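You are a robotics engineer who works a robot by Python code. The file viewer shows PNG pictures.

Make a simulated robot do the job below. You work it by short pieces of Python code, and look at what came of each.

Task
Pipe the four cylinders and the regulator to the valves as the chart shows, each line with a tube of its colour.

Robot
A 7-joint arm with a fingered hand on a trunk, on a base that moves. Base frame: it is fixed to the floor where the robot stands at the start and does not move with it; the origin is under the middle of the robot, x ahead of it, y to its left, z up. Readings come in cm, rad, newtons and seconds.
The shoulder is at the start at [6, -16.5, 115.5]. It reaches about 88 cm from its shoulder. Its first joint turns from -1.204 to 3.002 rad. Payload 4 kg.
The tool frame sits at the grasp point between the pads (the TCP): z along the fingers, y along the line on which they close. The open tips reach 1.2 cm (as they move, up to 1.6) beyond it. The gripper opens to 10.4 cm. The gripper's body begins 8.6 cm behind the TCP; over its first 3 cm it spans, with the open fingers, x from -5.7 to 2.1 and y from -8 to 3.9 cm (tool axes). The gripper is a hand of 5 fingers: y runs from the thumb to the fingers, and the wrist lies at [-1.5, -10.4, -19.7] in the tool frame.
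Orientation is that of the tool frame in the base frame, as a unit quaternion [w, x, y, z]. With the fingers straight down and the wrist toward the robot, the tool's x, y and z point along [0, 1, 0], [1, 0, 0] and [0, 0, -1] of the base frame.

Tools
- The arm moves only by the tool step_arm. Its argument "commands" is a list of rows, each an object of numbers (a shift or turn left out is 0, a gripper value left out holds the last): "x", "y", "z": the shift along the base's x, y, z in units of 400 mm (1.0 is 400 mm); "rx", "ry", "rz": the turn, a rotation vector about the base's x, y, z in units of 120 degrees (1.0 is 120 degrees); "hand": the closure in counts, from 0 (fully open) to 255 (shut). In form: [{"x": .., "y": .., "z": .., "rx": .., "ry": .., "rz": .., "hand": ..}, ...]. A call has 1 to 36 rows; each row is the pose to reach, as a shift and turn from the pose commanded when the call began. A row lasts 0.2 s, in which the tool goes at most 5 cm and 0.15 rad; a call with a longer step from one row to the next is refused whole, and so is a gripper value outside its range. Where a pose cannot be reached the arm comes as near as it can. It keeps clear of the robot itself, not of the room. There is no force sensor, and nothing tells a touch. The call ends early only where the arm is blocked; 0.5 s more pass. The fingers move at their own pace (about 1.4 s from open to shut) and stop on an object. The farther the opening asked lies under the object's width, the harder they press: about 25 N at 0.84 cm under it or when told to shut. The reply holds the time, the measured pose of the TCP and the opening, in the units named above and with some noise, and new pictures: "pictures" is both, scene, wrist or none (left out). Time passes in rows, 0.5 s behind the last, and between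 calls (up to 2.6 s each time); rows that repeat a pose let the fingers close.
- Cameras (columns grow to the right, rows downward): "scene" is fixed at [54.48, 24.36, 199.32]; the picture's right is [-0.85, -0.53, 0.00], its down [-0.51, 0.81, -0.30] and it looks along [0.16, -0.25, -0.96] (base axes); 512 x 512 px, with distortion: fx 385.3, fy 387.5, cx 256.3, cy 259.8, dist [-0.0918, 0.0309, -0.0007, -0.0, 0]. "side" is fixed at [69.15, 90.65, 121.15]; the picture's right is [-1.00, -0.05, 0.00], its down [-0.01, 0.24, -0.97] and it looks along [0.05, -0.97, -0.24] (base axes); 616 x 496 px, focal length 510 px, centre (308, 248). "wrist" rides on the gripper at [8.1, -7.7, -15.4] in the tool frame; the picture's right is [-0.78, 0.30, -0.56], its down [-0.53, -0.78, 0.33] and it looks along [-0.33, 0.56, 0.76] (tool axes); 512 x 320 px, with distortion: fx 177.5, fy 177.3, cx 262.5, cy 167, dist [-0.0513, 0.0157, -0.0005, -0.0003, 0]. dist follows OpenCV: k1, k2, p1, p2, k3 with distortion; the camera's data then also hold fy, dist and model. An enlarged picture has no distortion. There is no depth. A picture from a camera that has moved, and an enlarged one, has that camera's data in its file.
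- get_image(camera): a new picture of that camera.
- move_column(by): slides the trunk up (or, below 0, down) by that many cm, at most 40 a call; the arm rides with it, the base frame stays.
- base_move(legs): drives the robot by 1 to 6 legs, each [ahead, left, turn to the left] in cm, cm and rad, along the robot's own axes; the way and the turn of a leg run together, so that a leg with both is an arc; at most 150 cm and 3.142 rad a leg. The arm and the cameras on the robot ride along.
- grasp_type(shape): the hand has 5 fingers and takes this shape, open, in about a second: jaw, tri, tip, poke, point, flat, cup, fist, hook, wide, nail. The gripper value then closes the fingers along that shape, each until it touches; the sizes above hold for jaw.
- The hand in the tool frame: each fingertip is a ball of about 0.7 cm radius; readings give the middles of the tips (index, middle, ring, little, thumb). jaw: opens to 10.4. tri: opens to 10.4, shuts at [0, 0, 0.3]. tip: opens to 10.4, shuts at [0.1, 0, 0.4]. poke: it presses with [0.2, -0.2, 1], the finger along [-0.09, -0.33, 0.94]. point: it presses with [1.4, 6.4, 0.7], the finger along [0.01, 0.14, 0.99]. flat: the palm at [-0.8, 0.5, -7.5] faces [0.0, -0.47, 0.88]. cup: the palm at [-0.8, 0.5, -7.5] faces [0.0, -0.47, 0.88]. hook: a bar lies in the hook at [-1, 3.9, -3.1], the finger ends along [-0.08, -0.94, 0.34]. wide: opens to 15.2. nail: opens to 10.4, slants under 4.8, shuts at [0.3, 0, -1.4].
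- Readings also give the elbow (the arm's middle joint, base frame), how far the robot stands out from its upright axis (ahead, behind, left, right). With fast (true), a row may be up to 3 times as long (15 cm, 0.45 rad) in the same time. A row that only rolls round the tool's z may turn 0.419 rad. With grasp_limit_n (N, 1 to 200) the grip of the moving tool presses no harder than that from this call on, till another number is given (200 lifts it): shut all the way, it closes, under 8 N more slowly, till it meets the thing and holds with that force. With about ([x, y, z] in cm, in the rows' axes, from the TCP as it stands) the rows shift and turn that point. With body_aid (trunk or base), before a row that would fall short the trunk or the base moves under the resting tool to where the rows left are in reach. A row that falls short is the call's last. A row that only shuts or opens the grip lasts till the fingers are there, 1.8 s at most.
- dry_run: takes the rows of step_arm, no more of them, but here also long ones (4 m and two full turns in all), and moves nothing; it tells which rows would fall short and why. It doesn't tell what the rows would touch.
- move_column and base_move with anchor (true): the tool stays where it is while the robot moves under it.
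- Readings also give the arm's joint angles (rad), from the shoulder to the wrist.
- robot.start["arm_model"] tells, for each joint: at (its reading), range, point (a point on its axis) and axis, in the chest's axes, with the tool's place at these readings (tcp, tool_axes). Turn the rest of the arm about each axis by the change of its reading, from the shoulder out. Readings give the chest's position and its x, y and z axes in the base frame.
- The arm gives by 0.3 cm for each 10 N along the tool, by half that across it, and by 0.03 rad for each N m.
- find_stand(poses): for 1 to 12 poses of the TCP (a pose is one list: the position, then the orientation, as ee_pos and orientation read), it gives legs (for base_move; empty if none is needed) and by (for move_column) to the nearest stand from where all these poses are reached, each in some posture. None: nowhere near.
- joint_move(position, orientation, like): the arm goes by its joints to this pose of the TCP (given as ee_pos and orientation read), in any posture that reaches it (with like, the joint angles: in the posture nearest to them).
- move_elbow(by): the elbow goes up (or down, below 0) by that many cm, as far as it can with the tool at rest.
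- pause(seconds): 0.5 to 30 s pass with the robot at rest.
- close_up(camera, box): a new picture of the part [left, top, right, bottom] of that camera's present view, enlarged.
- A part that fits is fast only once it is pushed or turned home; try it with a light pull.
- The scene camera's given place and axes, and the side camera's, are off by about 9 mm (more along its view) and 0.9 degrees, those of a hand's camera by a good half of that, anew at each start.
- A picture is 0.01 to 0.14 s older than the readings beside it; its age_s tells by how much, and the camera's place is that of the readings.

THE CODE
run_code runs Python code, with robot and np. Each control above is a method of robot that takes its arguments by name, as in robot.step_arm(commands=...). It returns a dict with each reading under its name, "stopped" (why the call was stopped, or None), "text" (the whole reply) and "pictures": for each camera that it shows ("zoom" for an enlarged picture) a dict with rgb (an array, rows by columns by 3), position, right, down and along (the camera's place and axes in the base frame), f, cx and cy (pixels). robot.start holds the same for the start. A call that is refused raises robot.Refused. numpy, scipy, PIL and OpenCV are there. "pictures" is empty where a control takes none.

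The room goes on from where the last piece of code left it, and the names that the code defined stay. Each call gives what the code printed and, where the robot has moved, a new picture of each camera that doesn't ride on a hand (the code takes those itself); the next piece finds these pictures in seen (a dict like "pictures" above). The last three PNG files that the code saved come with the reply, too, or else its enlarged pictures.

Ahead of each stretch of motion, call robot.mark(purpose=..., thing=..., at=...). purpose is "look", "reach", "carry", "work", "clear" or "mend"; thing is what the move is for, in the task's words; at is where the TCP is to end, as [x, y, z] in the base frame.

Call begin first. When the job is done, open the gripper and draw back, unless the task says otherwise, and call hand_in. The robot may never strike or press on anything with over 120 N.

Request:
begin()

```text
The code runs in /workdir/runs/start0.
t: 0.0
ee_pos: [36.45, 11.39, 126.04]
orientation: [-0.002, 0.707, 0.707, 0.0]
finger_gap: 10.37
shape: jaw
fingertips: [[0.59, 5.84, 0.37], [-1.11, 5.82, 0.4], [-2.81, 5.95, 0.1], [-4.34, 5.69, -1.89], [0.01, -5.92, 0.27]]
joint angles: [2.595, 0.218, -1.606, 1.766, -1.199, 1.548, -1.602]
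elbow: [23.48, -21.95, 144.33]
trunk travel left (down, up): [-65.0, 26.0]
robot x, y, heading: [-0.32, 0.13, -0.0]
stands out: [44.1, 24.0, 24.0, 27.2]
chest position: [0.19, -0.04, 115.49]
chest axes: [[1.0, 0.0, -0.0017], [0.0, 1.0, 0.001], [0.0017, -0.001, 1.0]]
at 0 s; pictures: scene, side
```

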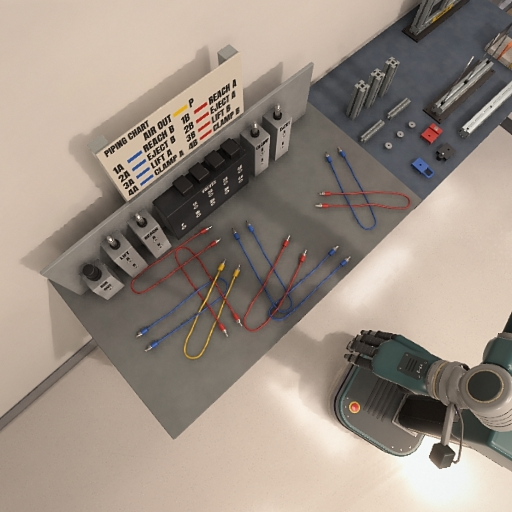

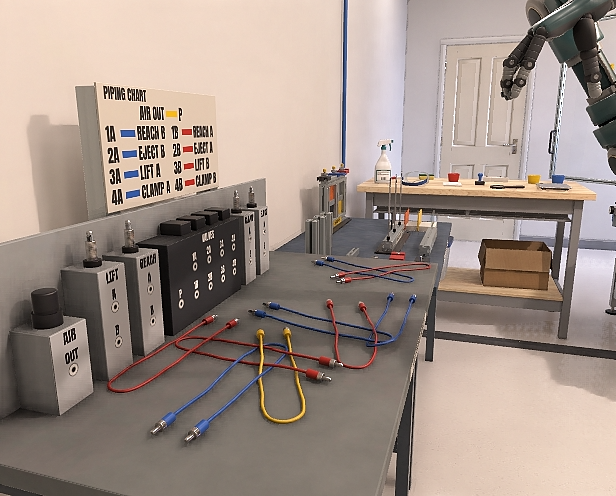

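```python
import numpy as np, cv2
from PIL import Image
print(robot.start.keys())
print(robot.start['arm_model'])
for k,v in robot.start['pictures'].items():
    print(k,{a:b for a,b in v.items() if a!='rgb'})
r=robot.close_up(camera='side',box=[70,70,250,230]); print(r['text'])
r=robot.close_up(camera='side',box=[0,200,280,430])
r=robot.close_up(camera='scene',box=[60,40,320,300])
```

```text
dict_keys(['stopped', 'text', 't', 'ee_pos', 'orientation', 'finger_gap', 'shape', 'fingertips', 'joint angles', 'elbow', 'trunk travel left (down, up)', 'robot x, y, heading', 'stands out', 'chest position', 'chest axes', 'pictures', 'arm_model'])
{'at': [2.59496, 0.21747, -1.605, 1.76662, -1.19887, 1.54758, -1.60221], 'range': [[-1.15192, 2.96706], [-0.40143, 2.56563], [-2.56563, 2.56563], [0.03491, 2.51327], [-2.86234, 2.86234], [-2.00713, 2.00713], [-3.00197, 3.00197]], 'point': [[5.8, -9.38, 0.01], [5.8, -16.38, 0.02], [10.97, -18.58, 8.54], [23.3, -21.74, 28.75], [24.75, -11.55, 30.45], [25.62, 10.19, 30.45], [28.94, 10.19, 26.06]], 'axis': [[0.0, -1.0, 0.001], [0.8551, -0.0005, -0.5184], [0.5062, -0.2149, 0.8352], [-0.8508, 0.034, 0.5244], [0.0399, 0.9992, 0.0], [-0.7973, 0.0319, -0.6027], [0.603, -0.0008, -0.7977]], 'slides': [False, False, False, False, False, False, False], 'tcp': [36.1, 11.68, 10.74], 'tool_axes': [[0.0009, 1.0, -0.0004], [1.0, -0.0009, 0.0015], [0.0015, -0.0004, -1.0]]}
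scene {'position': array([ 54.48,  24.36, 199.32]), 'right': array([-0.8472, -0.5312,  0.    ]), 'down': array([-0.5074,  0.8093, -0.2959]), 'along': array([ 0.1572, -0.2507, -0.9552]), 'f': 385.3, 'cx': 256.3, 'cy': 259.8, 'fy': 387.5, 'dist': array([-0.0918,  0.0309, -0.0007, -0.    ,  0.    ]), 'model': 'radial', 'age_s': 0.105}
wrist {'position': array([ 28.72,  19.46, 141.67]), 'right': array([ 0.2974, -0.7769,  0.5551]), 'down': array([-0.778 , -0.5341, -0.3307]), 'along': array([ 0.5533, -0.3335, -0.7633]), 'f': 177.5, 'cx': 262.5, 'cy': 167.0, 'fy': 177.3, 'dist': array([-0.0513,  0.0157, -0.0005, -0.0003,  0.    ]), 'model': 'radial', 'age_s': 0.052}
side {'position': array([ 69.15,  90.65, 121.15]), 'right': array([-0.9989, -0.0465,  0.    ]), 'down': array([-0.0111,  0.238 , -0.9712]), 'along': array([ 0.0451, -0.9702, -0.2383]), 'f': 509.8, 'cx': 308.0, 'cy': 248.0, 'age_s': 0.072}
3.10 times; it has an f, cx and cy of its own
at 0 s; pictures: 002_zoom.png, 003_zoom.png, 004_zoom.png
```

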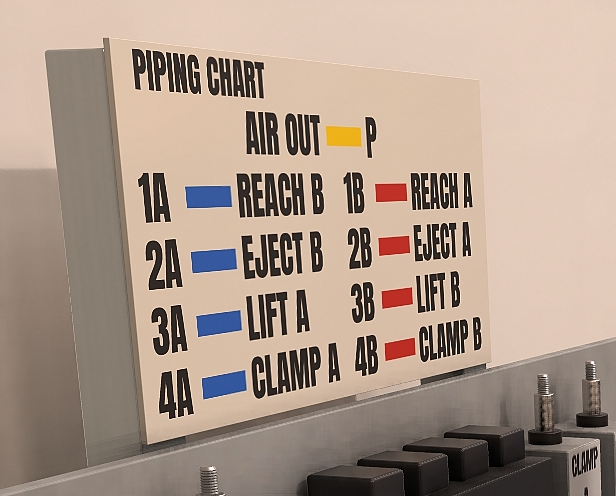

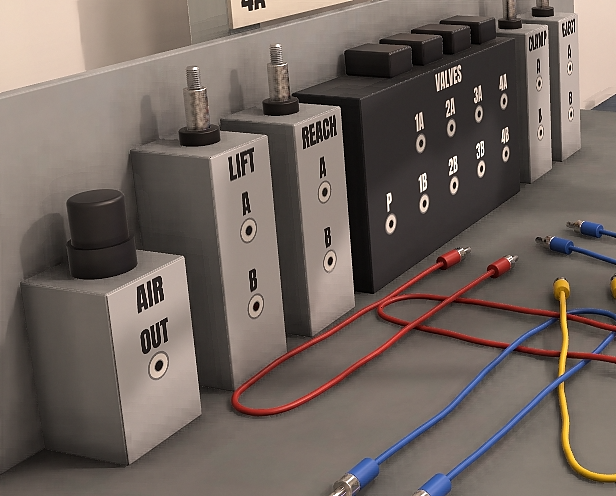

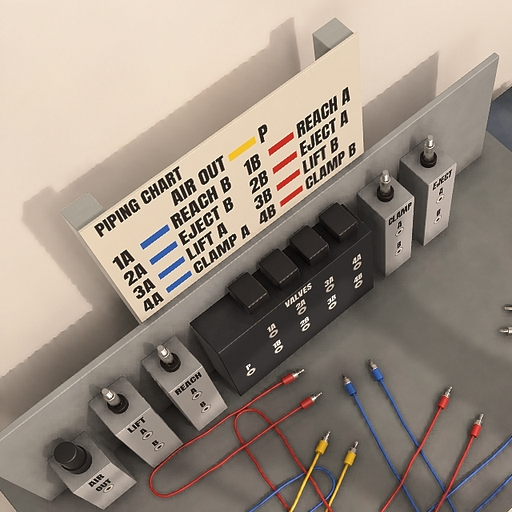

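```python
Z={}
def zoom(cam,box,name=None):
    r=robot.close_up(camera=cam,box=box); p=r['pictures']['zoom']
    if name: Z[name]=p
    return p
p=zoom('scene',[115,210,275,370],'s1'); print({a:b for a,b in p.items() if a!='rgb'})
p=zoom('scene',[215,200,365,350],'s2')
p=zoom('scene',[300,130,420,250],'s3')
```

```text
{'position': array([ 54.48,  24.36, 199.32]), 'right': array([-0.8472, -0.5312,  0.    ]), 'down': array([-0.5074,  0.8093, -0.2959]), 'along': array([ 0.1572, -0.2507, -0.9552]), 'f': 1211.0, 'cx': 452.8, 'cy': 159.1, 'age_s': 0.105}
at 0 s; pictures: 005_zoom.png, 006_zoom.png, 007_zoom.png
```

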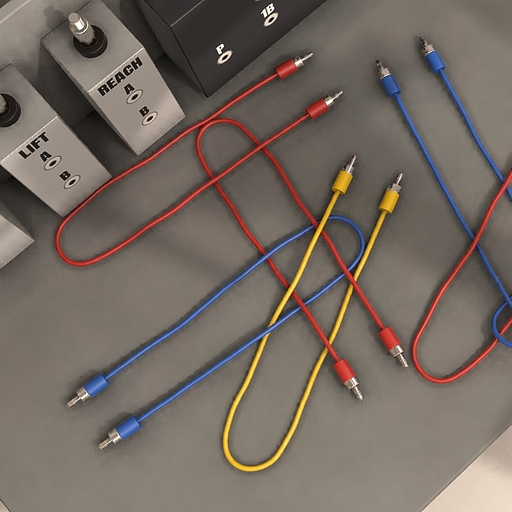

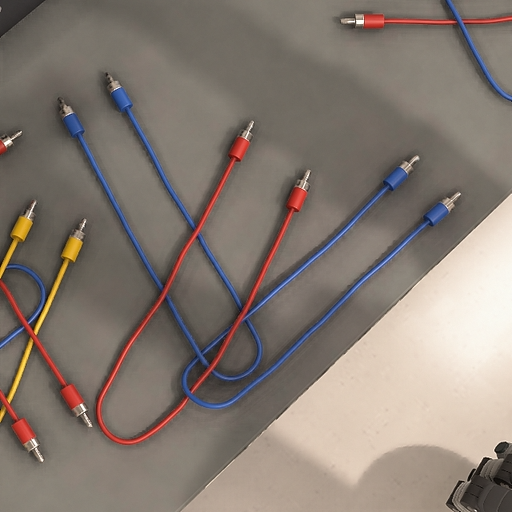

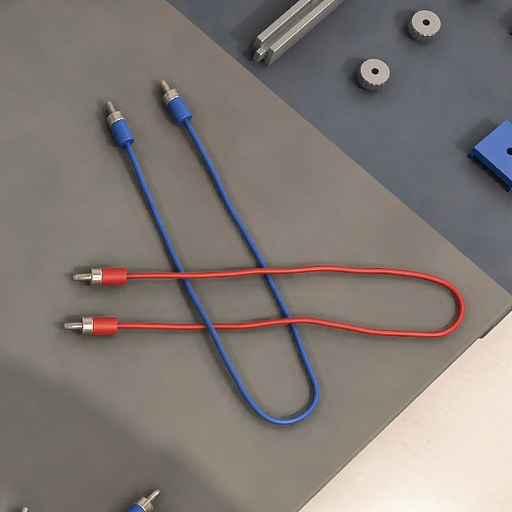

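```python
p=zoom('side',[130,290,350,460],'d1'); print({a:b for a,b in p.items() if a!='rgb'})
p=zoom('side',[230,240,440,400],'d2')
p=zoom('side',[130,395,230,455],'d3')
```

```text
{'position': array([ 69.15,  90.65, 121.15]), 'right': array([-0.9989, -0.0465,  0.    ]), 'down': array([-0.0111,  0.238 , -0.9712]), 'along': array([ 0.0451, -0.9702, -0.2383]), 'f': 1427.4, 'cx': 498.4, 'cy': -107.6, 'age_s': 0.072}
at 0 s; pictures: 008_zoom.png, 009_zoom.png, 010_zoom.png
```

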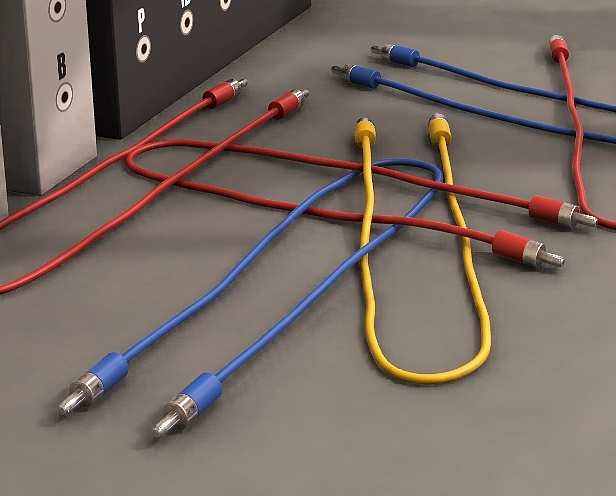

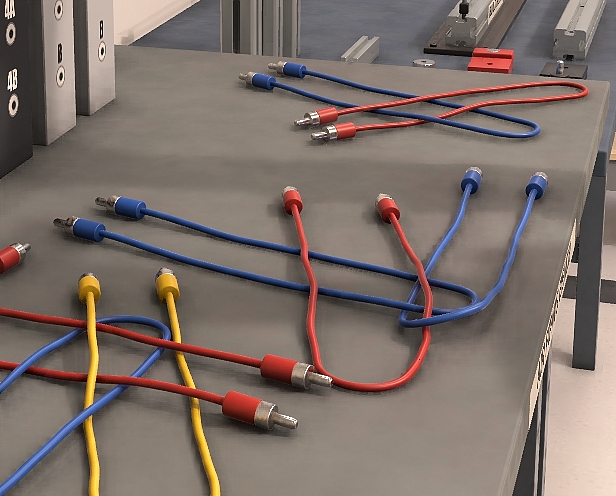

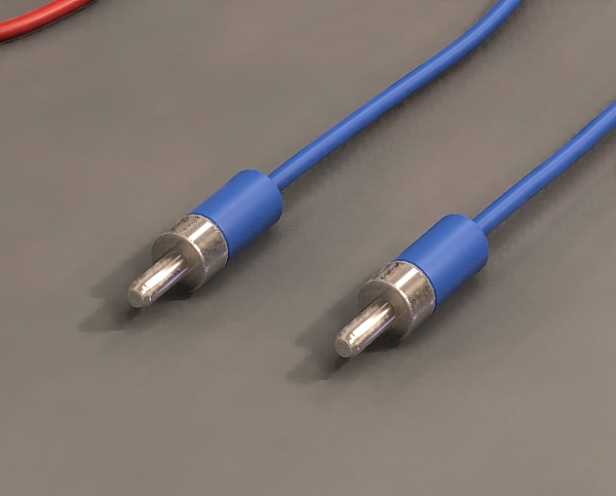

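```python
p=zoom('side',[40,250,170,390],'dp1')
p=zoom('side',[165,205,285,320],'dp2')
p=zoom('scene',[75,205,180,310],'sp1')
```

```text
at 0 s; pictures: 011_zoom.png, 012_zoom.png, 013_zoom.png
```

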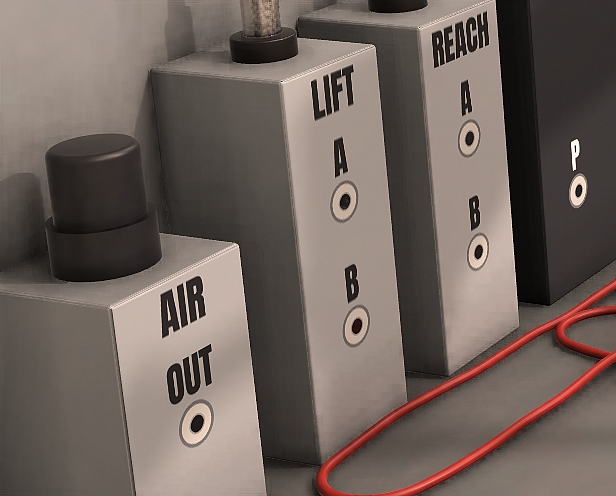

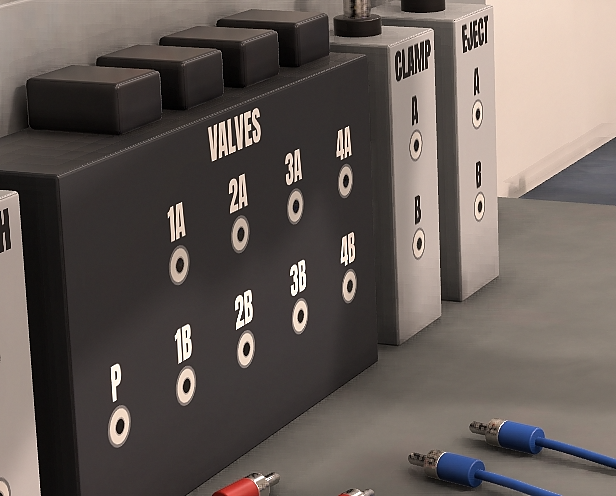

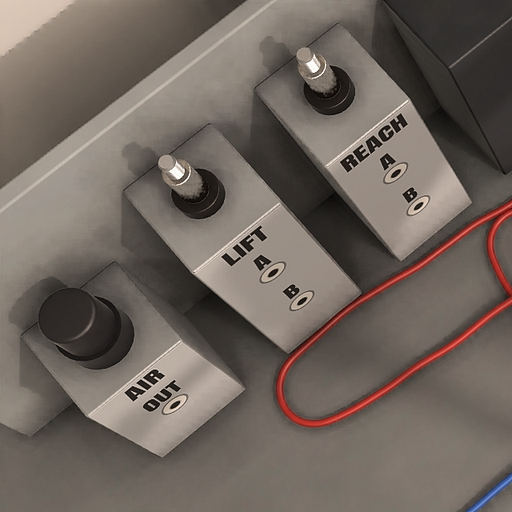

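```python
p=zoom('scene',[160,145,255,240],'sp2')
p=zoom('scene',[225,95,311,181],'sp3')
p=robot.get_image(camera='wrist')['pictures']['wrist']; Image.fromarray(p['rgb']).resize((1024,640)).save('w.png')
```

```text
at 0 s; pictures: w.png
```

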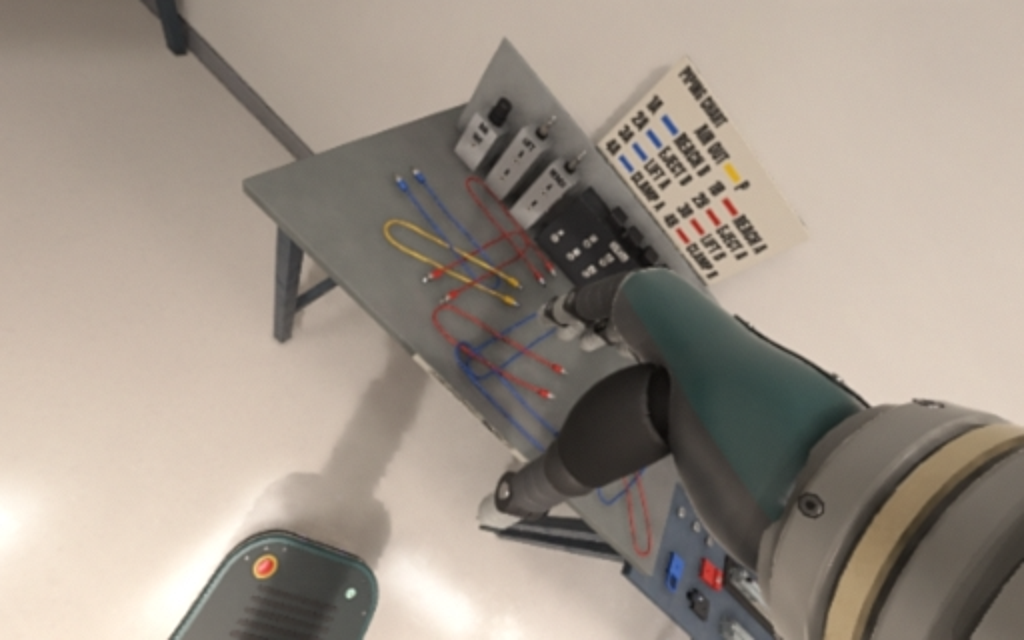

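```python
def save(p,name,scale=1):
    im=Image.fromarray(p['rgb'])
    if scale!=1: im=im.resize((int(im.width*scale),int(im.height*scale)),Image.LANCZOS)
    im.save(name)
save(Z['sp2'],'a.png',2); save(Z['sp3'],'b.png',2)
p=zoom('wrist',[215,45,345,145],'wp1'); save(p,'c.png',2); print(p['rgb'].shape,{a:b for a,b in p.items() if a!='rgb'})
```

```text
(320, 512, 3) {'position': array([ 28.72,  19.46, 141.67]), 'right': array([ 0.2974, -0.7769,  0.5551]), 'down': array([-0.778 , -0.5341, -0.3307]), 'along': array([ 0.5533, -0.3335, -0.7633]), 'f': 548.4, 'cx': 199.7, 'cy': 388.1, 'age_s': 0.052}
at 0 s; pictures: a.png, b.png, c.png
```

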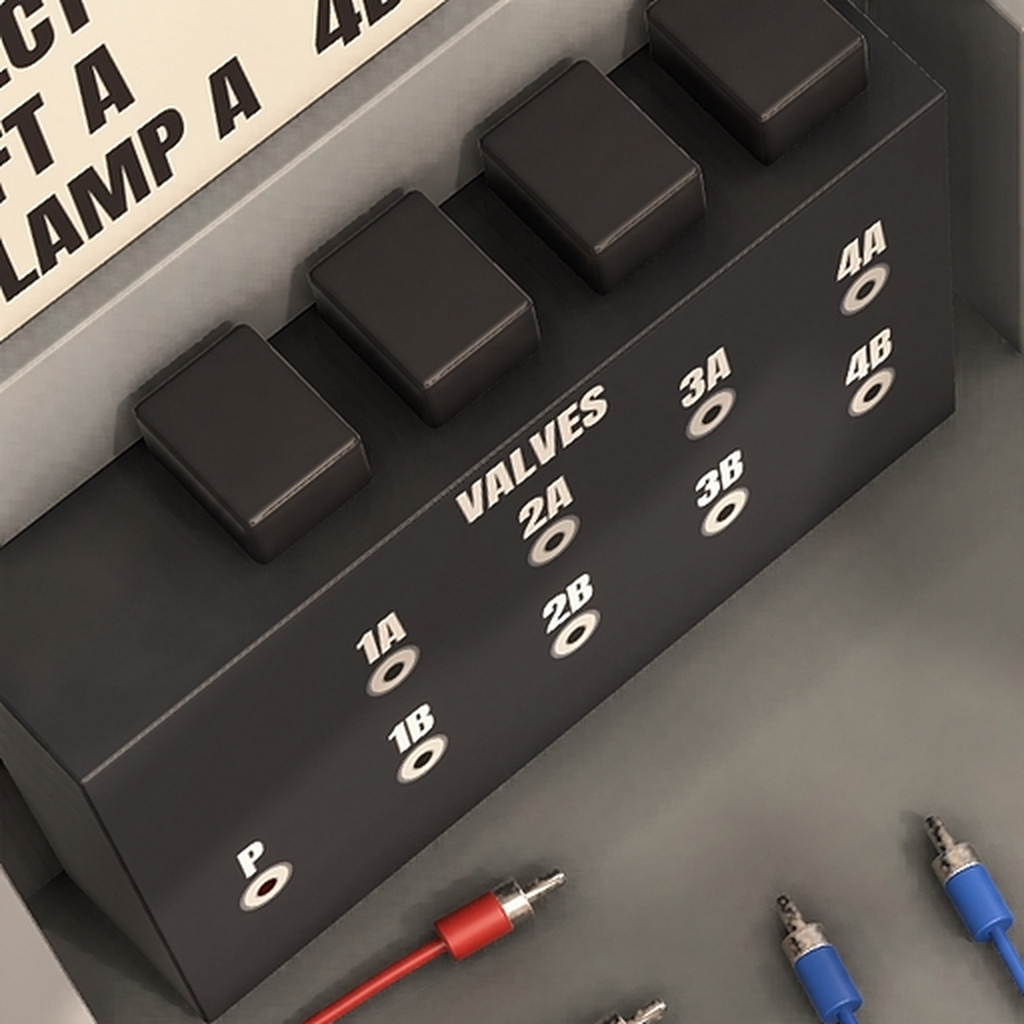

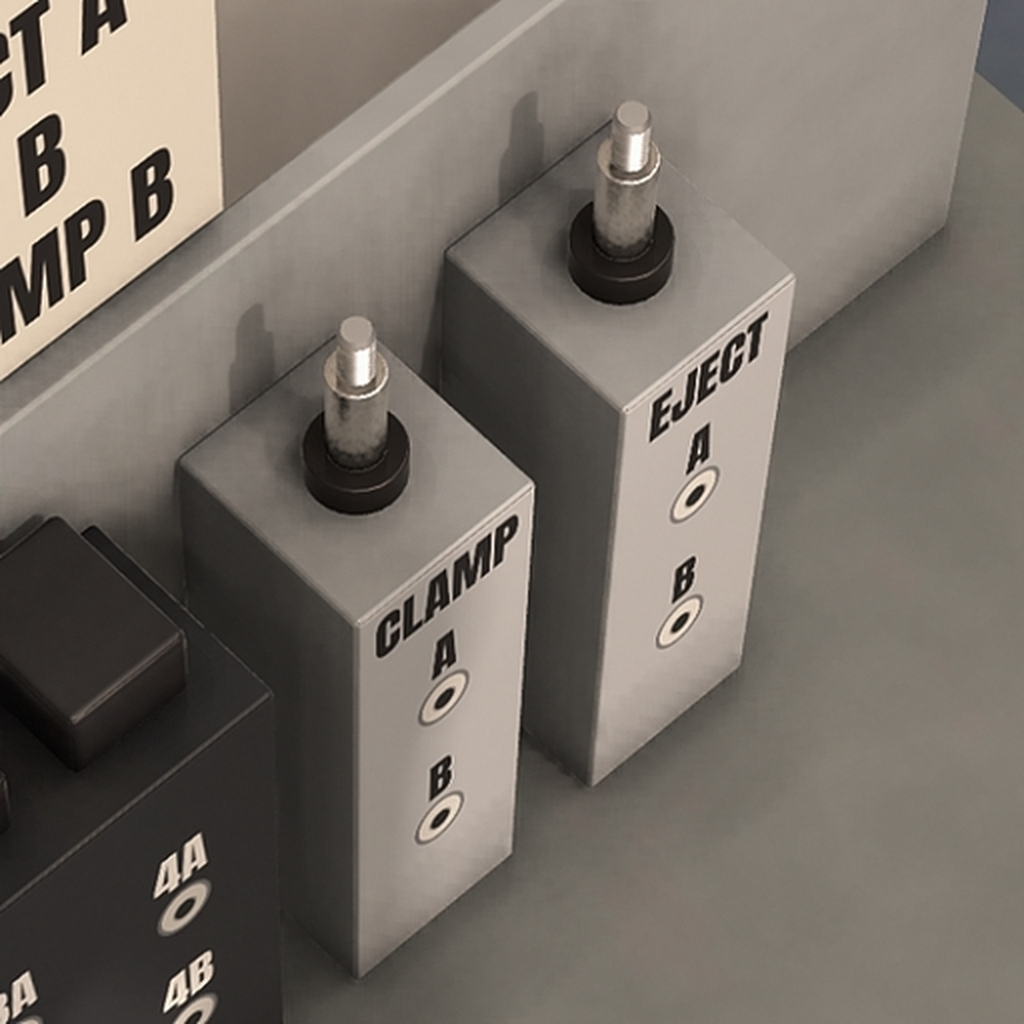

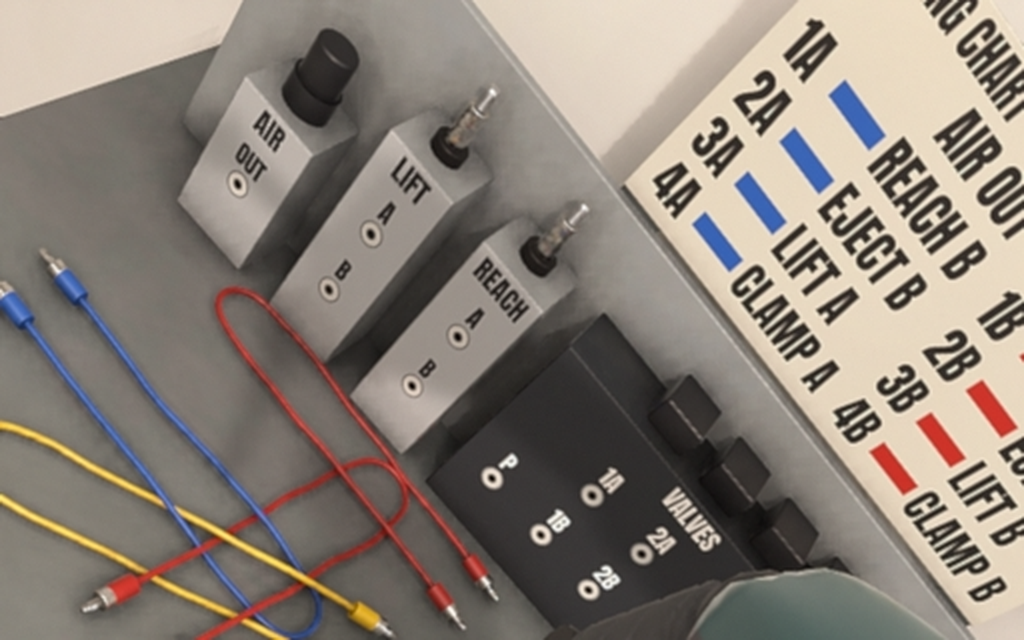

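```python
from scipy.spatial.transform import Rotation as Rot
from scipy.optimize import least_squares
np.set_printoptions(precision=3,suppress=True,linewidth=150)
def camR(p):
    M=np.array([p['right'],p['down'],p['along']],float).T
    U,_,Vt=np.linalg.svd(M); return U@Vt
def norm_uv(p,uv):
    uv=np.array(uv,float)
    x=(uv[0]-p['cx'])/p['f']; y=(uv[1]-p['cy'])/p.get('fy',p['f'])
    if 'dist' in p:
        K=np.eye(3); o=cv2.undistortPoints(np.array([[[x,y]]]),K,np.array(p['dist'],float))[0,0]; x,y=o
    return np.array([x,y,1.0])
def ray(p,uv):
    d=camR(p)@norm_uv(p,uv); return np.array(p['position'],float),d/np.linalg.norm(d)
def tri(rs):
    A=np.zeros((3,3));b=np.zeros(3)
    for o,d in rs:
        P=np.eye(3)-np.outer(d,d);A+=P;b+=P@o
    X=np.linalg.solve(A,b)
    return X,[np.linalg.norm(np.cross(X-o,d)) for o,d in rs]
def refine_dark(p,uv,r=5):
    g=p['rgb'].astype(float).mean(2)
    u,v=uv
    g4=cv2.resize(g,None,fx=4,fy=4,interpolation=cv2.INTER_CUBIC)
    U,V=int(round((u+.5)*4-.5)),int(round((v+.5)*4-.5)); R=int(r*4)
    s=g4[V-R:V+R+1,U-R:U+R+1]
    # darkest near centre
    c=s[R-8:R+9,R-8:R+9]; iy,ix=np.unravel_index(c.argmin(),c.shape); iy+=R-8; ix+=R-8
    lo=s[iy,ix]; hi=np.percentile(s,92)
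    m=(s<lo+0.45*(hi-lo)).astype(np.uint8)
    n,lab=cv2.connectedComponents(m); mm=lab==lab[iy,ix]
    ys,xs=np.nonzero(mm)
    return np.array([(xs.mean()+U-R+.5)/4-.5,(ys.mean()+V-R+.5)/4-.5]), mm.sum()/16
obs={
'dp1':{'OUT':(197,423),'LIFTA':(344,202),'LIFTB':(356,325),'REACHA':(469,138),'REACHB':(478,251),'P':(578,191)},
'dp2':{'P':(119,426),'1A':(179,265),'1B':(186,385),'2A':(240,234),'2B':(246,349),'3A':(295,206),'3B':(300,316),'4A':(345,180),'4B':(349,286),'CLAMPA':(416,145),'CLAMPB':(419,243),'EJECTA':(477,114),'EJECTB':(480,207)},
'sp1':{'OUT':(174,405),'LIFTA':(272,272),'LIFTB':(301,300),'REACHA':(395,172),'REACHB':(418,205)},
'sp2':{'P':(133,443),'1A':(196,335),'1B':(211,379),'2A':(276,270),'2B':(287,316),'3A':(355,206),'3B':(362,255),'4A':(432,144),'4B':(435,195)},
'sp3':{'CLAMPA':(221.5,348),'CLAMPB':(219.5,408),'EJECTA':(347,246),'EJECTB':(339,310),'4A':(92,453)},
'wp1':{'OUT':(118.5,91.5),'LIFTA':(185.5,116.5),'LIFTB':(164,144),'REACHA':(229,168),'REACHB':(206,192),'P':(245.5,238.5),'1A':(295.5,247),'1B':(270,266.5),'2A':(320.5,276),'2B':(294,294)}}
PO={}
for k,d in obs.items():
    for n,uv in d.items():
        q,a=refine_dark(Z[k],uv,r={'d':9,'s':7,'w':4}[k[0]])
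        PO.setdefault(n,[]).append((k,q)); 
        if np.linalg.norm(q-uv)>1.2: print('big',k,n,q,uv,a)
for n,l in PO.items():
    X,e=tri([ray(Z[k],q) for k,q in l]); print(n,X,np.array(e),[k for k,q in l])
```

```text
big sp3 EJECTA [347.206 247.388] (347, 246) 51.5
OUT [105.633  25.667  86.758] [0.191 0.418 0.43 ] ['dp1', 'sp1', 'wp1']
LIFTA [103.075  15.938  92.721] [0.175 0.338 0.358] ['dp1', 'sp1', 'wp1']
LIFTB [103.044  15.978  86.724] [0.19  0.364 0.38 ] ['dp1', 'sp1', 'wp1']
REACHA [100.618   6.735  92.696] [0.183 0.297 0.313] ['dp1', 'sp1', 'wp1']
REACHB [100.584   6.774  86.705] [0.194 0.33  0.344] ['dp1', 'sp1', 'wp1']
P [98.178 -2.426 86.699] [0.151 0.146 0.324 0.321] ['dp1', 'dp2', 'sp2', 'wp1']
1A [96.596 -8.271 92.67 ] [0.198 0.262 0.257] ['dp2', 'sp2', 'wp1']
1B [96.569 -8.229 86.67 ] [0.208 0.287 0.286] ['dp2', 'sp2', 'wp1']
2A [ 95.046 -14.073  92.659] [0.207 0.256 0.238] ['dp2', 'sp2', 'wp1']
2B [ 95.017 -14.029  86.662] [0.217 0.279 0.269] ['dp2', 'sp2', 'wp1']
3A [ 93.474 -19.642  92.69 ] [0.189 0.189] ['dp2', 'sp2']
3B [ 93.442 -19.549  86.73 ] [0.187 0.187] ['dp2', 'sp2']
4A [ 91.862 -25.471  92.634] [0.277 0.136 0.142] ['dp2', 'sp2', 'sp3']
4B [ 91.9   -25.377  86.687] [0.206 0.206] ['dp2', 'sp2']
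CLAMPA [ 89.474 -34.678  92.596] [0.235 0.235] ['dp2', 'sp3']
CLAMPB [ 89.446 -34.577  86.634] [0.233 0.233] ['dp2', 'sp3']
EJECTA [ 87.014 -43.886  92.546] [0.259 0.259] ['dp2', 'sp3']
EJECTB [ 86.993 -43.789  86.578] [0.258 0.258] ['dp2', 'sp3']
at 0 s; pictures: none, as the robot has not moved
```

```python
def onz(p,uv,z):
    o,d=ray(p,uv); return o+d*(z-o[2])/d[2]
def proj(p,X):
    c=camR(p).T@(np.array(X,float)-p['position']); x,y=c[0]/c[2],c[1]/c[2]
    if 'dist' in p:
        k1,k2,p1,p2,k3=p['dist']; r2=x*x+y*y; s=1+k1*r2+k2*r2*r2+k3*r2**3
        x,y=x*s+2*p1*x*y+p2*(r2+2*x*x), y*s+p1*(r2+2*y*y)+2*p2*x*y
    return np.array([p['cx']+p['f']*x,p['cy']+p.get('fy',p['f'])*y])
# bench corners of blocks
for a,b in [((('dp2',(398,345))),('sp3',(179,488))),(('dp2',(441,317)),('sp3',(256,426))),(('dp2',(461,301)),('sp3',(296,393))),(('dp2',(377,362)),('sp2',(477,205))),(('dp1',(448,377)),('sp1',(402,261))),(('dp1',(519,329)),('sp1',(471,203)))]:
    print(tri([ray(Z[a[0]],a[1]),ray(Z[b[0]],b[1])]))
p=zoom('scene',[125,315,175,365],'s_b1'); save(p,'a.png',1.5)
print(p['f'])
p=zoom('scene',[305,180,345,220],'s_r4'); save(p,'b.png',1.5); print(p['f'])
p=zoom('side',[295,345,355,395],'d_r2'); save(p,'c.png',1.5); print(p['f'])
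```

```text
(array([ 90.348, -31.613,  81.247]), [np.float64(0.2442477287402085), np.float64(0.24424772874022127)])
(array([ 88.696, -37.633,  81.127]), [np.float64(0.24322924714988983), np.float64(0.2432292471498454)])
(array([ 87.854, -40.779,  81.206]), [np.float64(0.2833030747207677), np.float64(0.2833030747207713)])
(array([ 91.117, -28.671,  81.172]), [np.float64(0.20354435563321463), np.float64(0.20354435563318465)])
(array([101.333,  10.124,  81.52 ]), [np.float64(0.13985015763602884), np.float64(0.139850157636023)])
(array([99.767,  4.216, 81.454]), [np.float64(0.07782589654624522), np.float64(0.07782589654624113)])
3808.0
4854.6
5057.0
at 0 s; pictures: a.png, b.png, c.png
```

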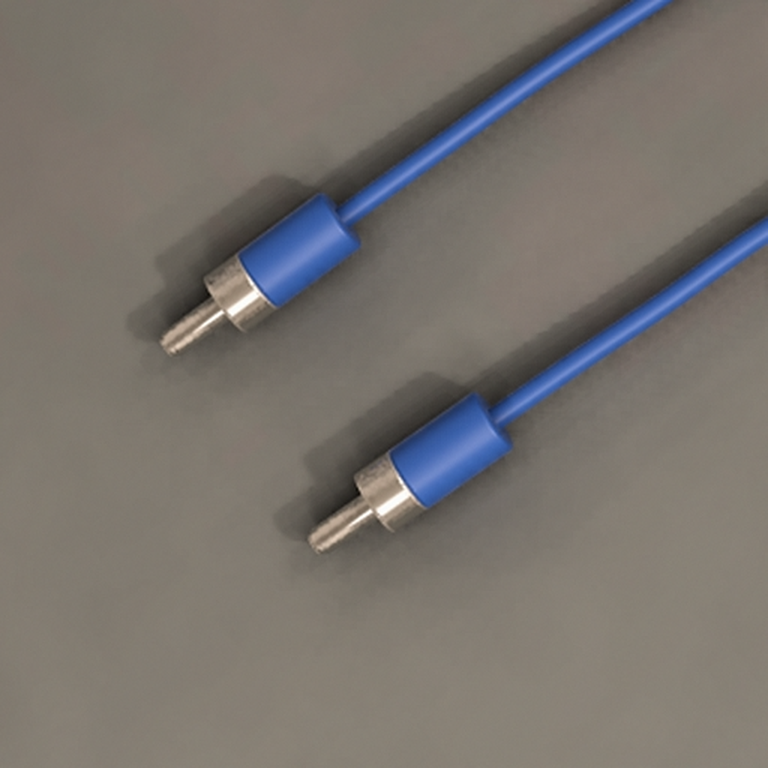

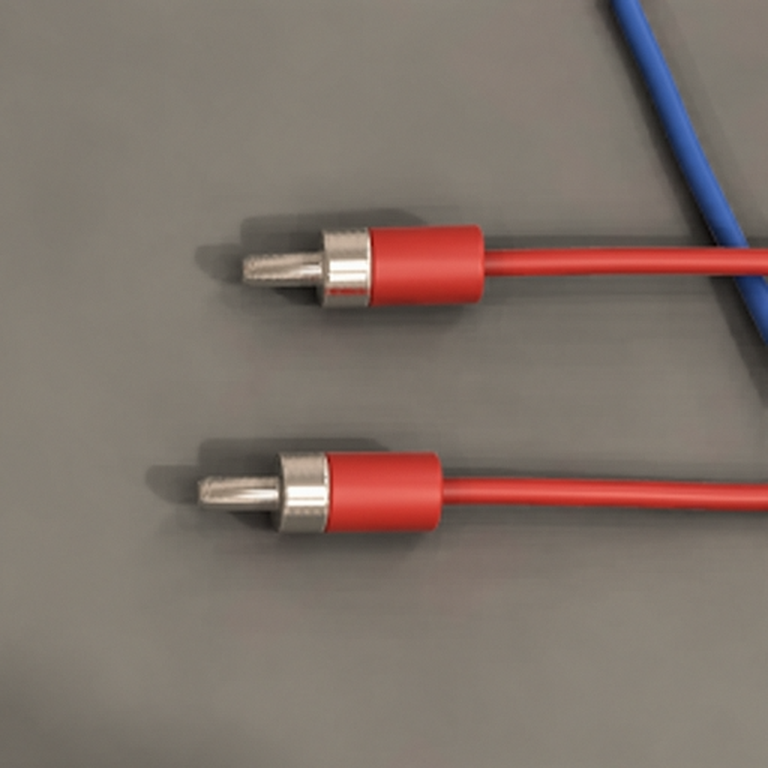

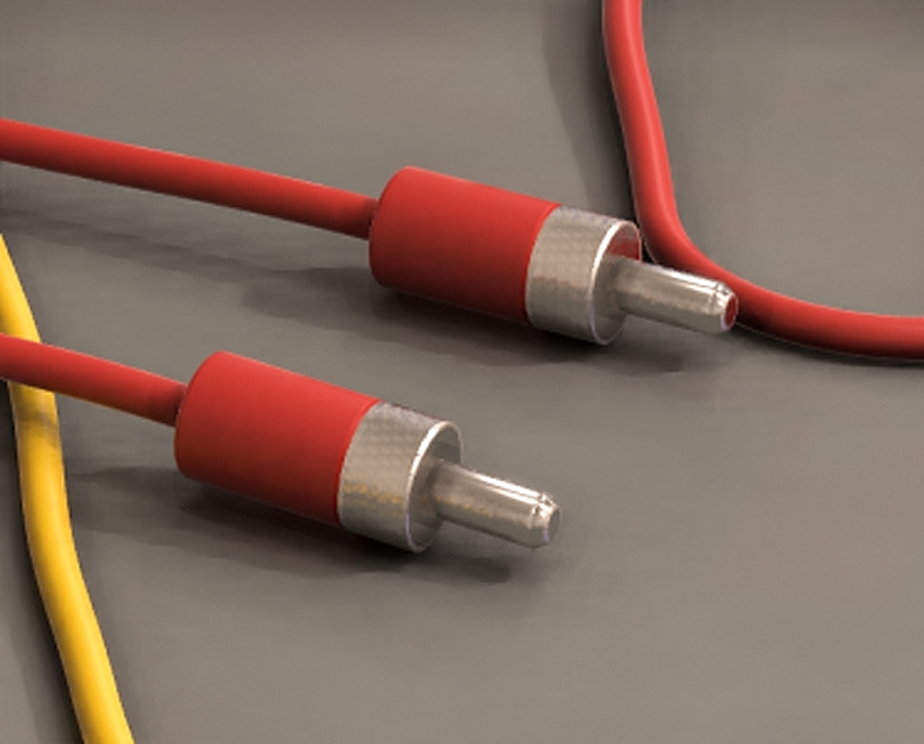

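```python
zt=81.3
p=Z['s_r4']
pts=np.array([(243,269),(324,268),(371,267),(484,264),(425,228),(425,304),(270,254),(270,283),(600,248),(600,273)])/1.5
P=[onz(p,q,zt+0.7) for q in pts]
for i,j in [(0,1),(1,2),(2,3),(4,5),(6,7),(8,9),(0,3)]: print(i,j,np.linalg.norm(P[i]-P[j]))
tubes={
'R1':('s1',[(312,55),(278,73),(240,97),(190,128),(140,158),(100,190),(62,225),(58,250),(80,262),(110,252),(160,220),(210,183),(260,148),(308,113),(342,93)]),
'R2':('s1',[(360,400),(337,362),(300,303),(260,245),(220,185),(199,140),(215,122),(240,123),(275,160),(310,220),(350,278),(385,330),(406,366)]),
'B1':('s1',[(68,405),(106,378),(180,328),(240,275),(290,238),(335,217),(362,235),(355,262),(310,302),(250,343),(190,385),(137,420),(100,447)]),
'Y':('s1',[(355,156),(338,192),(310,250),(275,320),(245,385),(226,435),(235,465),(262,464),(295,425),(320,360),(355,275),(385,210),(402,174)]),
'B2':('s2',[(60,98),(79,135),(110,195),(150,270),(185,335),(215,375),(245,374),(260,352),(245,315),(200,240),(160,175),(127,110),(107,73)]),
'R3':('s2',[(252,121),(235,158),(200,230),(160,300),(120,360),(100,415),(120,441),(160,425),(205,375),(245,310),(275,248),(293,208),(309,170)]),
'B3':('s2',[(418,157),(388,187),(330,245),(260,305),(200,352),(185,385),(210,405),(250,385),(310,332),(370,272),(428,221),(459,193)]),
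'B4':('s3',[(108,101),(127,145),(160,230),(200,310),(240,385),(275,421),(312,410),(305,355),(270,280),(230,205),(187,120),(163,81)]),
'R4':('s3',[(74,277),(127,276),(220,274),(320,268),(420,274),(460,295),(450,328),(390,332),(300,320),(220,326),(117,326),(64,325)])}
O=np.array([98.18,-2.43,0]); ang=np.radians(-15)
nx=np.array([np.cos(ang),np.sin(ang),0]); ny=np.array([-np.sin(ang),np.cos(ang),0])
for n,(k,l) in tubes.items():
    P=np.array([onz(Z[k],q,zt+0.7) for q in l]); L=np.linalg.norm(np.diff(P,axis=0),axis=1).sum()
    s=''
    for t,b in ((P[0],P[1]),(P[-1],P[-2])):
        d=t-b; s+=f' | back {b[:2].round(1)} dir {np.degrees(np.arctan2(d[1],d[0])):.0f} panel({(b-O)@nx:.1f},{(b-O)@ny:.1f})'
    print(n,round(L,1),s)
sc=robot.start['pictures']['scene']
for q in [(175,438),(415,207),(48,282),(310,104)]: X=onz(sc,q,zt); print(X,(X-O)@nx,(X-O)@ny)
```

```text
0 1 1.4437664018439238
1 2 0.8383880859867647
2 3 2.016986918776703
4 5 1.4989917997450448
6 7 0.5716686110936133
8 9 0.49353567918442043
0 3 4.299038057530117
R1 66.8  | back [94.1 -4.7] dir -118 panel(-3.3,-3.3) | back [89.  -2.7] dir -115 panel(-8.8,-2.7)
R2 66.5  | back [72.4 16.9] dir 155 panel(-29.9,11.9) | back [70.1 11.8] dir 153 panel(-30.8,6.5)
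B1 67.0  | back [90.3 29.9] dir 69 panel(-16.0,29.2) | back [85.4 31.5] dir 69 panel(-21.1,29.5)
Y 66.9  | back [81.7  2.6] dir -81 panel(-17.2,0.6) | back [76.7  1.7] dir -82 panel(-21.8,-1.6)
B2 66.9  | back [82.4 -9.2] dir -32 panel(-13.5,-10.6) | back [ 79.9 -13.8] dir -31 panel(-14.7,-15.7)
R3 66.8  | back [ 68.6 -15.1] dir -82 panel(-25.3,-19.9) | back [ 61.4 -13.7] dir -82 panel(-32.6,-20.4)
B3 65.8  | back [ 54.8 -20.3] dir -103 panel(-37.3,-28.5) | back [ 50.  -19.4] dir -106 panel(-42.2,-28.8)
B4 66.7  | back [ 70.8 -50.2] dir -40 panel(-14.1,-53.2) | back [ 67.6 -55. ] dir -33 panel(-15.9,-58.7)
R4 66.3  | back [ 64.9 -39.5] dir 33 panel(-22.5,-44.4) | back [ 63.4 -35.2] dir 31 panel(-25.1,-40.6)
[65.395 50.793 81.3  ] -45.442626846844576 42.92445561488495
[ 38.035 -51.179  81.3  ] -45.47841268301546 -62.65501002021164
[126.959  35.5    81.3  ] 17.98156713637193 44.086367400883006
[ 89.05  -68.469  81.3  ] 8.273378343313846 -66.15136947161042
at 0 s; pictures: none, as the robot has not moved
```

```python
p=zoom('side',[480,20,580,110],'d_hand0'); 
p=zoom('scene',[335,315,415,395],'s_hand0')
p=zoom('wrist',[200,110,400,290],'w_hand0')
robot.mark(purpose='reach',thing='plug of the yellow tube',at=[81.8,1.8,82.3])
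r=robot.grasp_type(shape='tip'); print(r['text'])
p=zoom('side',[480,20,580,110],'d_hand'); save(p,'a.png',1.3)
p=zoom('scene',[335,315,415,395],'s_hand'); save(p,'b.png',1.3)
p=zoom('wrist',[200,110,400,290],'w_hand'); save(p,'c.png',2)
```

```text
t: 0.9
ee_pos: [36.46, 11.43, 126.03]
orientation: [-0.002, 0.707, 0.707, -0.001]
finger_gap: 10.3
shape: tip
fingertips: [[0.03, 5.83, 0.33], [-0.81, -0.26, -4.26], [-2.5, -0.71, -5.21], [-3.64, -0.81, -5.61], [0.01, -5.92, 0.27]]
joint angles: [2.594, 0.216, -1.606, 1.765, -1.199, 1.546, -1.602]
elbow: [23.43, -21.71, 144.26]
trunk travel left (down, up): [-65.0, 26.0]
robot x, y, heading: [-0.32, 0.13, -0.0]
stands out: [43.2, 24.0, 24.0, 27.2]
chest position: [0.18, -0.04, 115.49]
chest axes: [[1.0, 0.0, -0.0016], [0.0, 1.0, 0.001], [0.0016, -0.001, 1.0]]
at 1 s; pictures: scene, side, a.png, b.png, c.png
```

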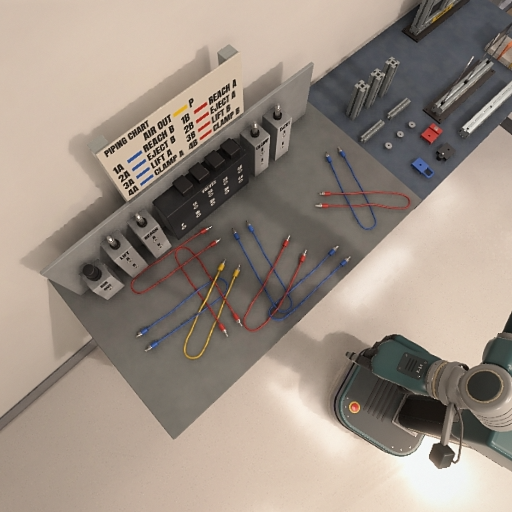

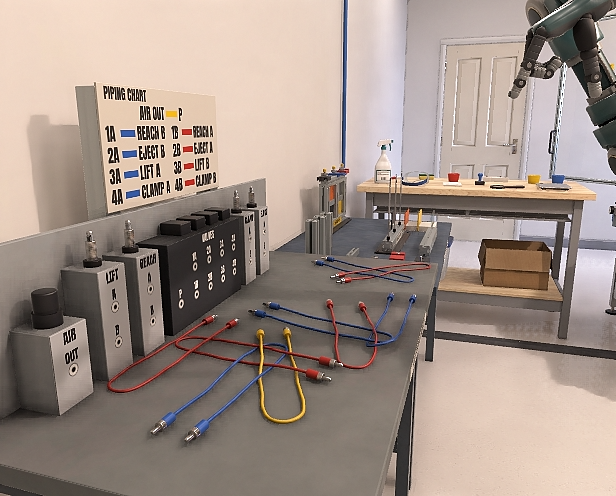

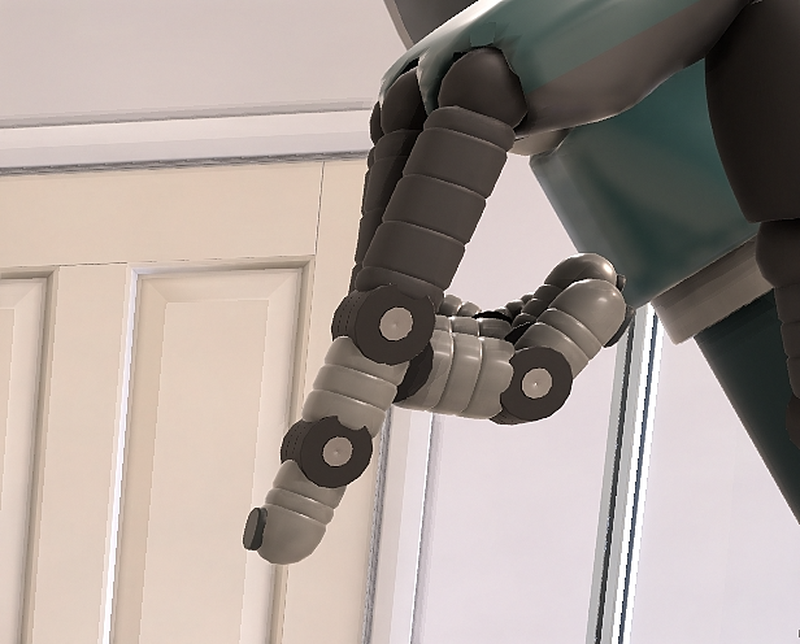

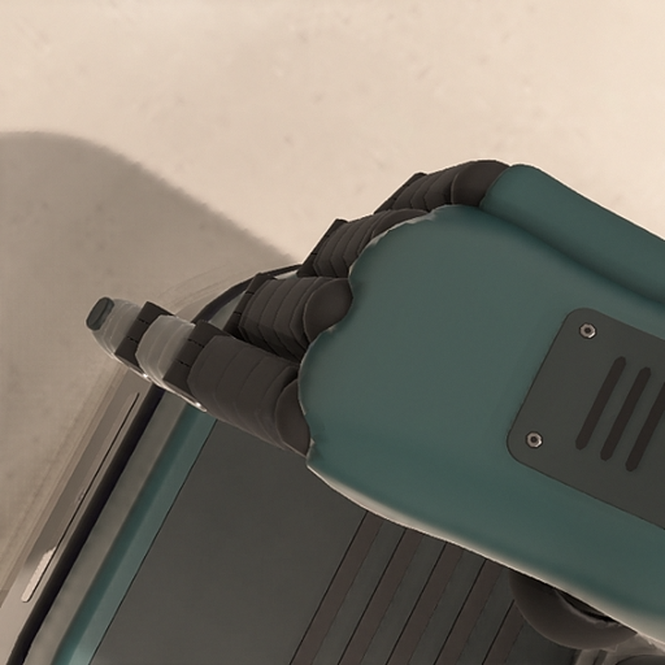

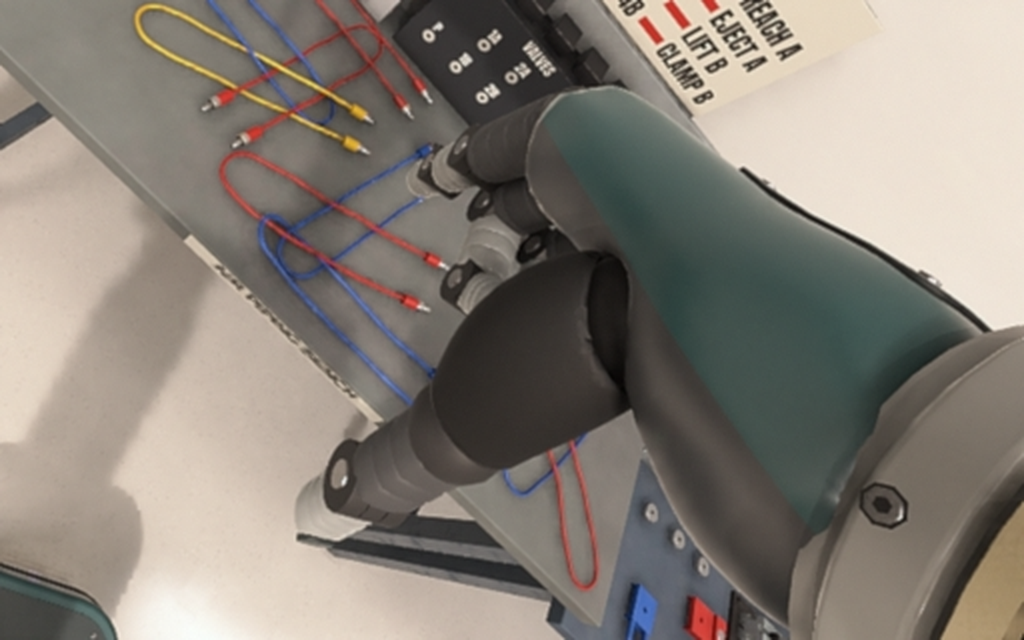

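```python
p=zoom('wrist',[225,170,290,235],'w_l'); Image.fromarray(p['rgb']).rotate(45,expand=True).resize((900,900)).save('a.png')
p=zoom('scene',[250,280,310,340],'s_x1'); save(p,'b.png',1.5)
p=zoom('scene',[185,265,240,320],'s_x2'); save(p,'c.png',1.5)
am=robot.start['arm_model']
Q0=np.array(am['at']); QR=np.array(am['range']); PT=np.array(am['point']); AX=np.array(am['axis']); AX/=np.linalg.norm(AX,axis=1)[:,None]
T0=np.array(am['tcp']); R0=np.array(am['tool_axes']).T
def rotm(a,t):
    K=np.array([[0,-a[2],a[1]],[a[2],0,-a[0]],[-a[1],a[0],0]]); return np.eye(3)+np.sin(t)*K+(1-np.cos(t))*K@K
def fk(q,full=False):
    R=np.eye(3); t=np.zeros(3); pts=[]; axs=[]
    for i in range(7):
        pts.append(R@PT[i]+t); axs.append(R@AX[i])
        Ri=rotm(AX[i],q[i]-Q0[i]); t=t+R@(PT[i]-Ri@PT[i]); R=R@Ri
    p=R@T0+t
    if full: return p,R@R0,np.array(pts),np.array(axs)
    return p,R@R0
def ik(p,R,q0,it=60,center=0.0):
    q=np.array(q0,float); mid=QR.mean(1); half=(QR[:,1]-QR[:,0])/2
    for k in range(it):
        pp,RR,pts,axs=fk(q,True)
        e=np.r_[(p-pp)/30,Rot.from_matrix(R@RR.T).as_rotvec()]
        J=np.r_[np.cross(axs,pp-pts).T/30,axs.T]
        Jp=J.T@np.linalg.inv(J@J.T+1e-3*np.eye(6))
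        dq=Jp@e
        if center and k<it-8:
            g=-((q-mid)/half)**5/half
            dq+=center*(np.eye(7)-Jp@J)@g
        m=np.abs(dq).max()
        if m>0.3: dq*=0.3/m
        q=np.clip(q+dq,QR[:,0]+.02,QR[:,1]-.02)
        if not center and np.linalg.norm(e)<1e-4: break
    pp,RR=fk(q)
    return q,np.linalg.norm(p-pp)+30*np.linalg.norm(Rot.from_matrix(R@RR.T).as_rotvec())
def Rgrasp(psi,th=35,roll=0):
    d=np.array([np.cos(np.radians(psi)),np.sin(np.radians(psi)),0]); dn=np.array([0,0,-1.]); c,s=np.cos(np.radians(th)),np.sin(np.radians(th))
    z=c*dn+s*d; x=c*d-s*dn; y=np.cross(z,x)
    return rotm(d,np.radians(roll))@np.array([x,y,z]).T
print(fk(np.zeros(7),True))
```

```text
(array([  2.415, -14.973, -88.037]), array([[-0.   ,  0.8  , -0.601],
       [ 1.   , -0.   , -0.001],
       [-0.001, -0.601, -0.8  ]]), array([[  5.8  ,  -9.38 ,   0.01 ],
       [  5.802, -16.38 ,   0.014],
       [  5.813, -16.397, -10.191],
       [  7.855, -16.42 , -33.988],
       [  5.877, -16.435, -44.231],
       [  5.913, -16.455, -65.988],
       [  5.917, -16.459, -71.493]]), array([[ 0.   , -1.   ,  0.001],
       [-1.   ,  0.   , -0.002],
       [ 0.002, -0.001, -1.   ],
       [ 0.   , -1.   ,  0.001],
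       [ 0.002, -0.001, -1.   ],
       [ 0.   , -1.   ,  0.001],
       [ 0.002, -0.001, -1.   ]]))
at 1 s; pictures: a.png, b.png, c.png
```

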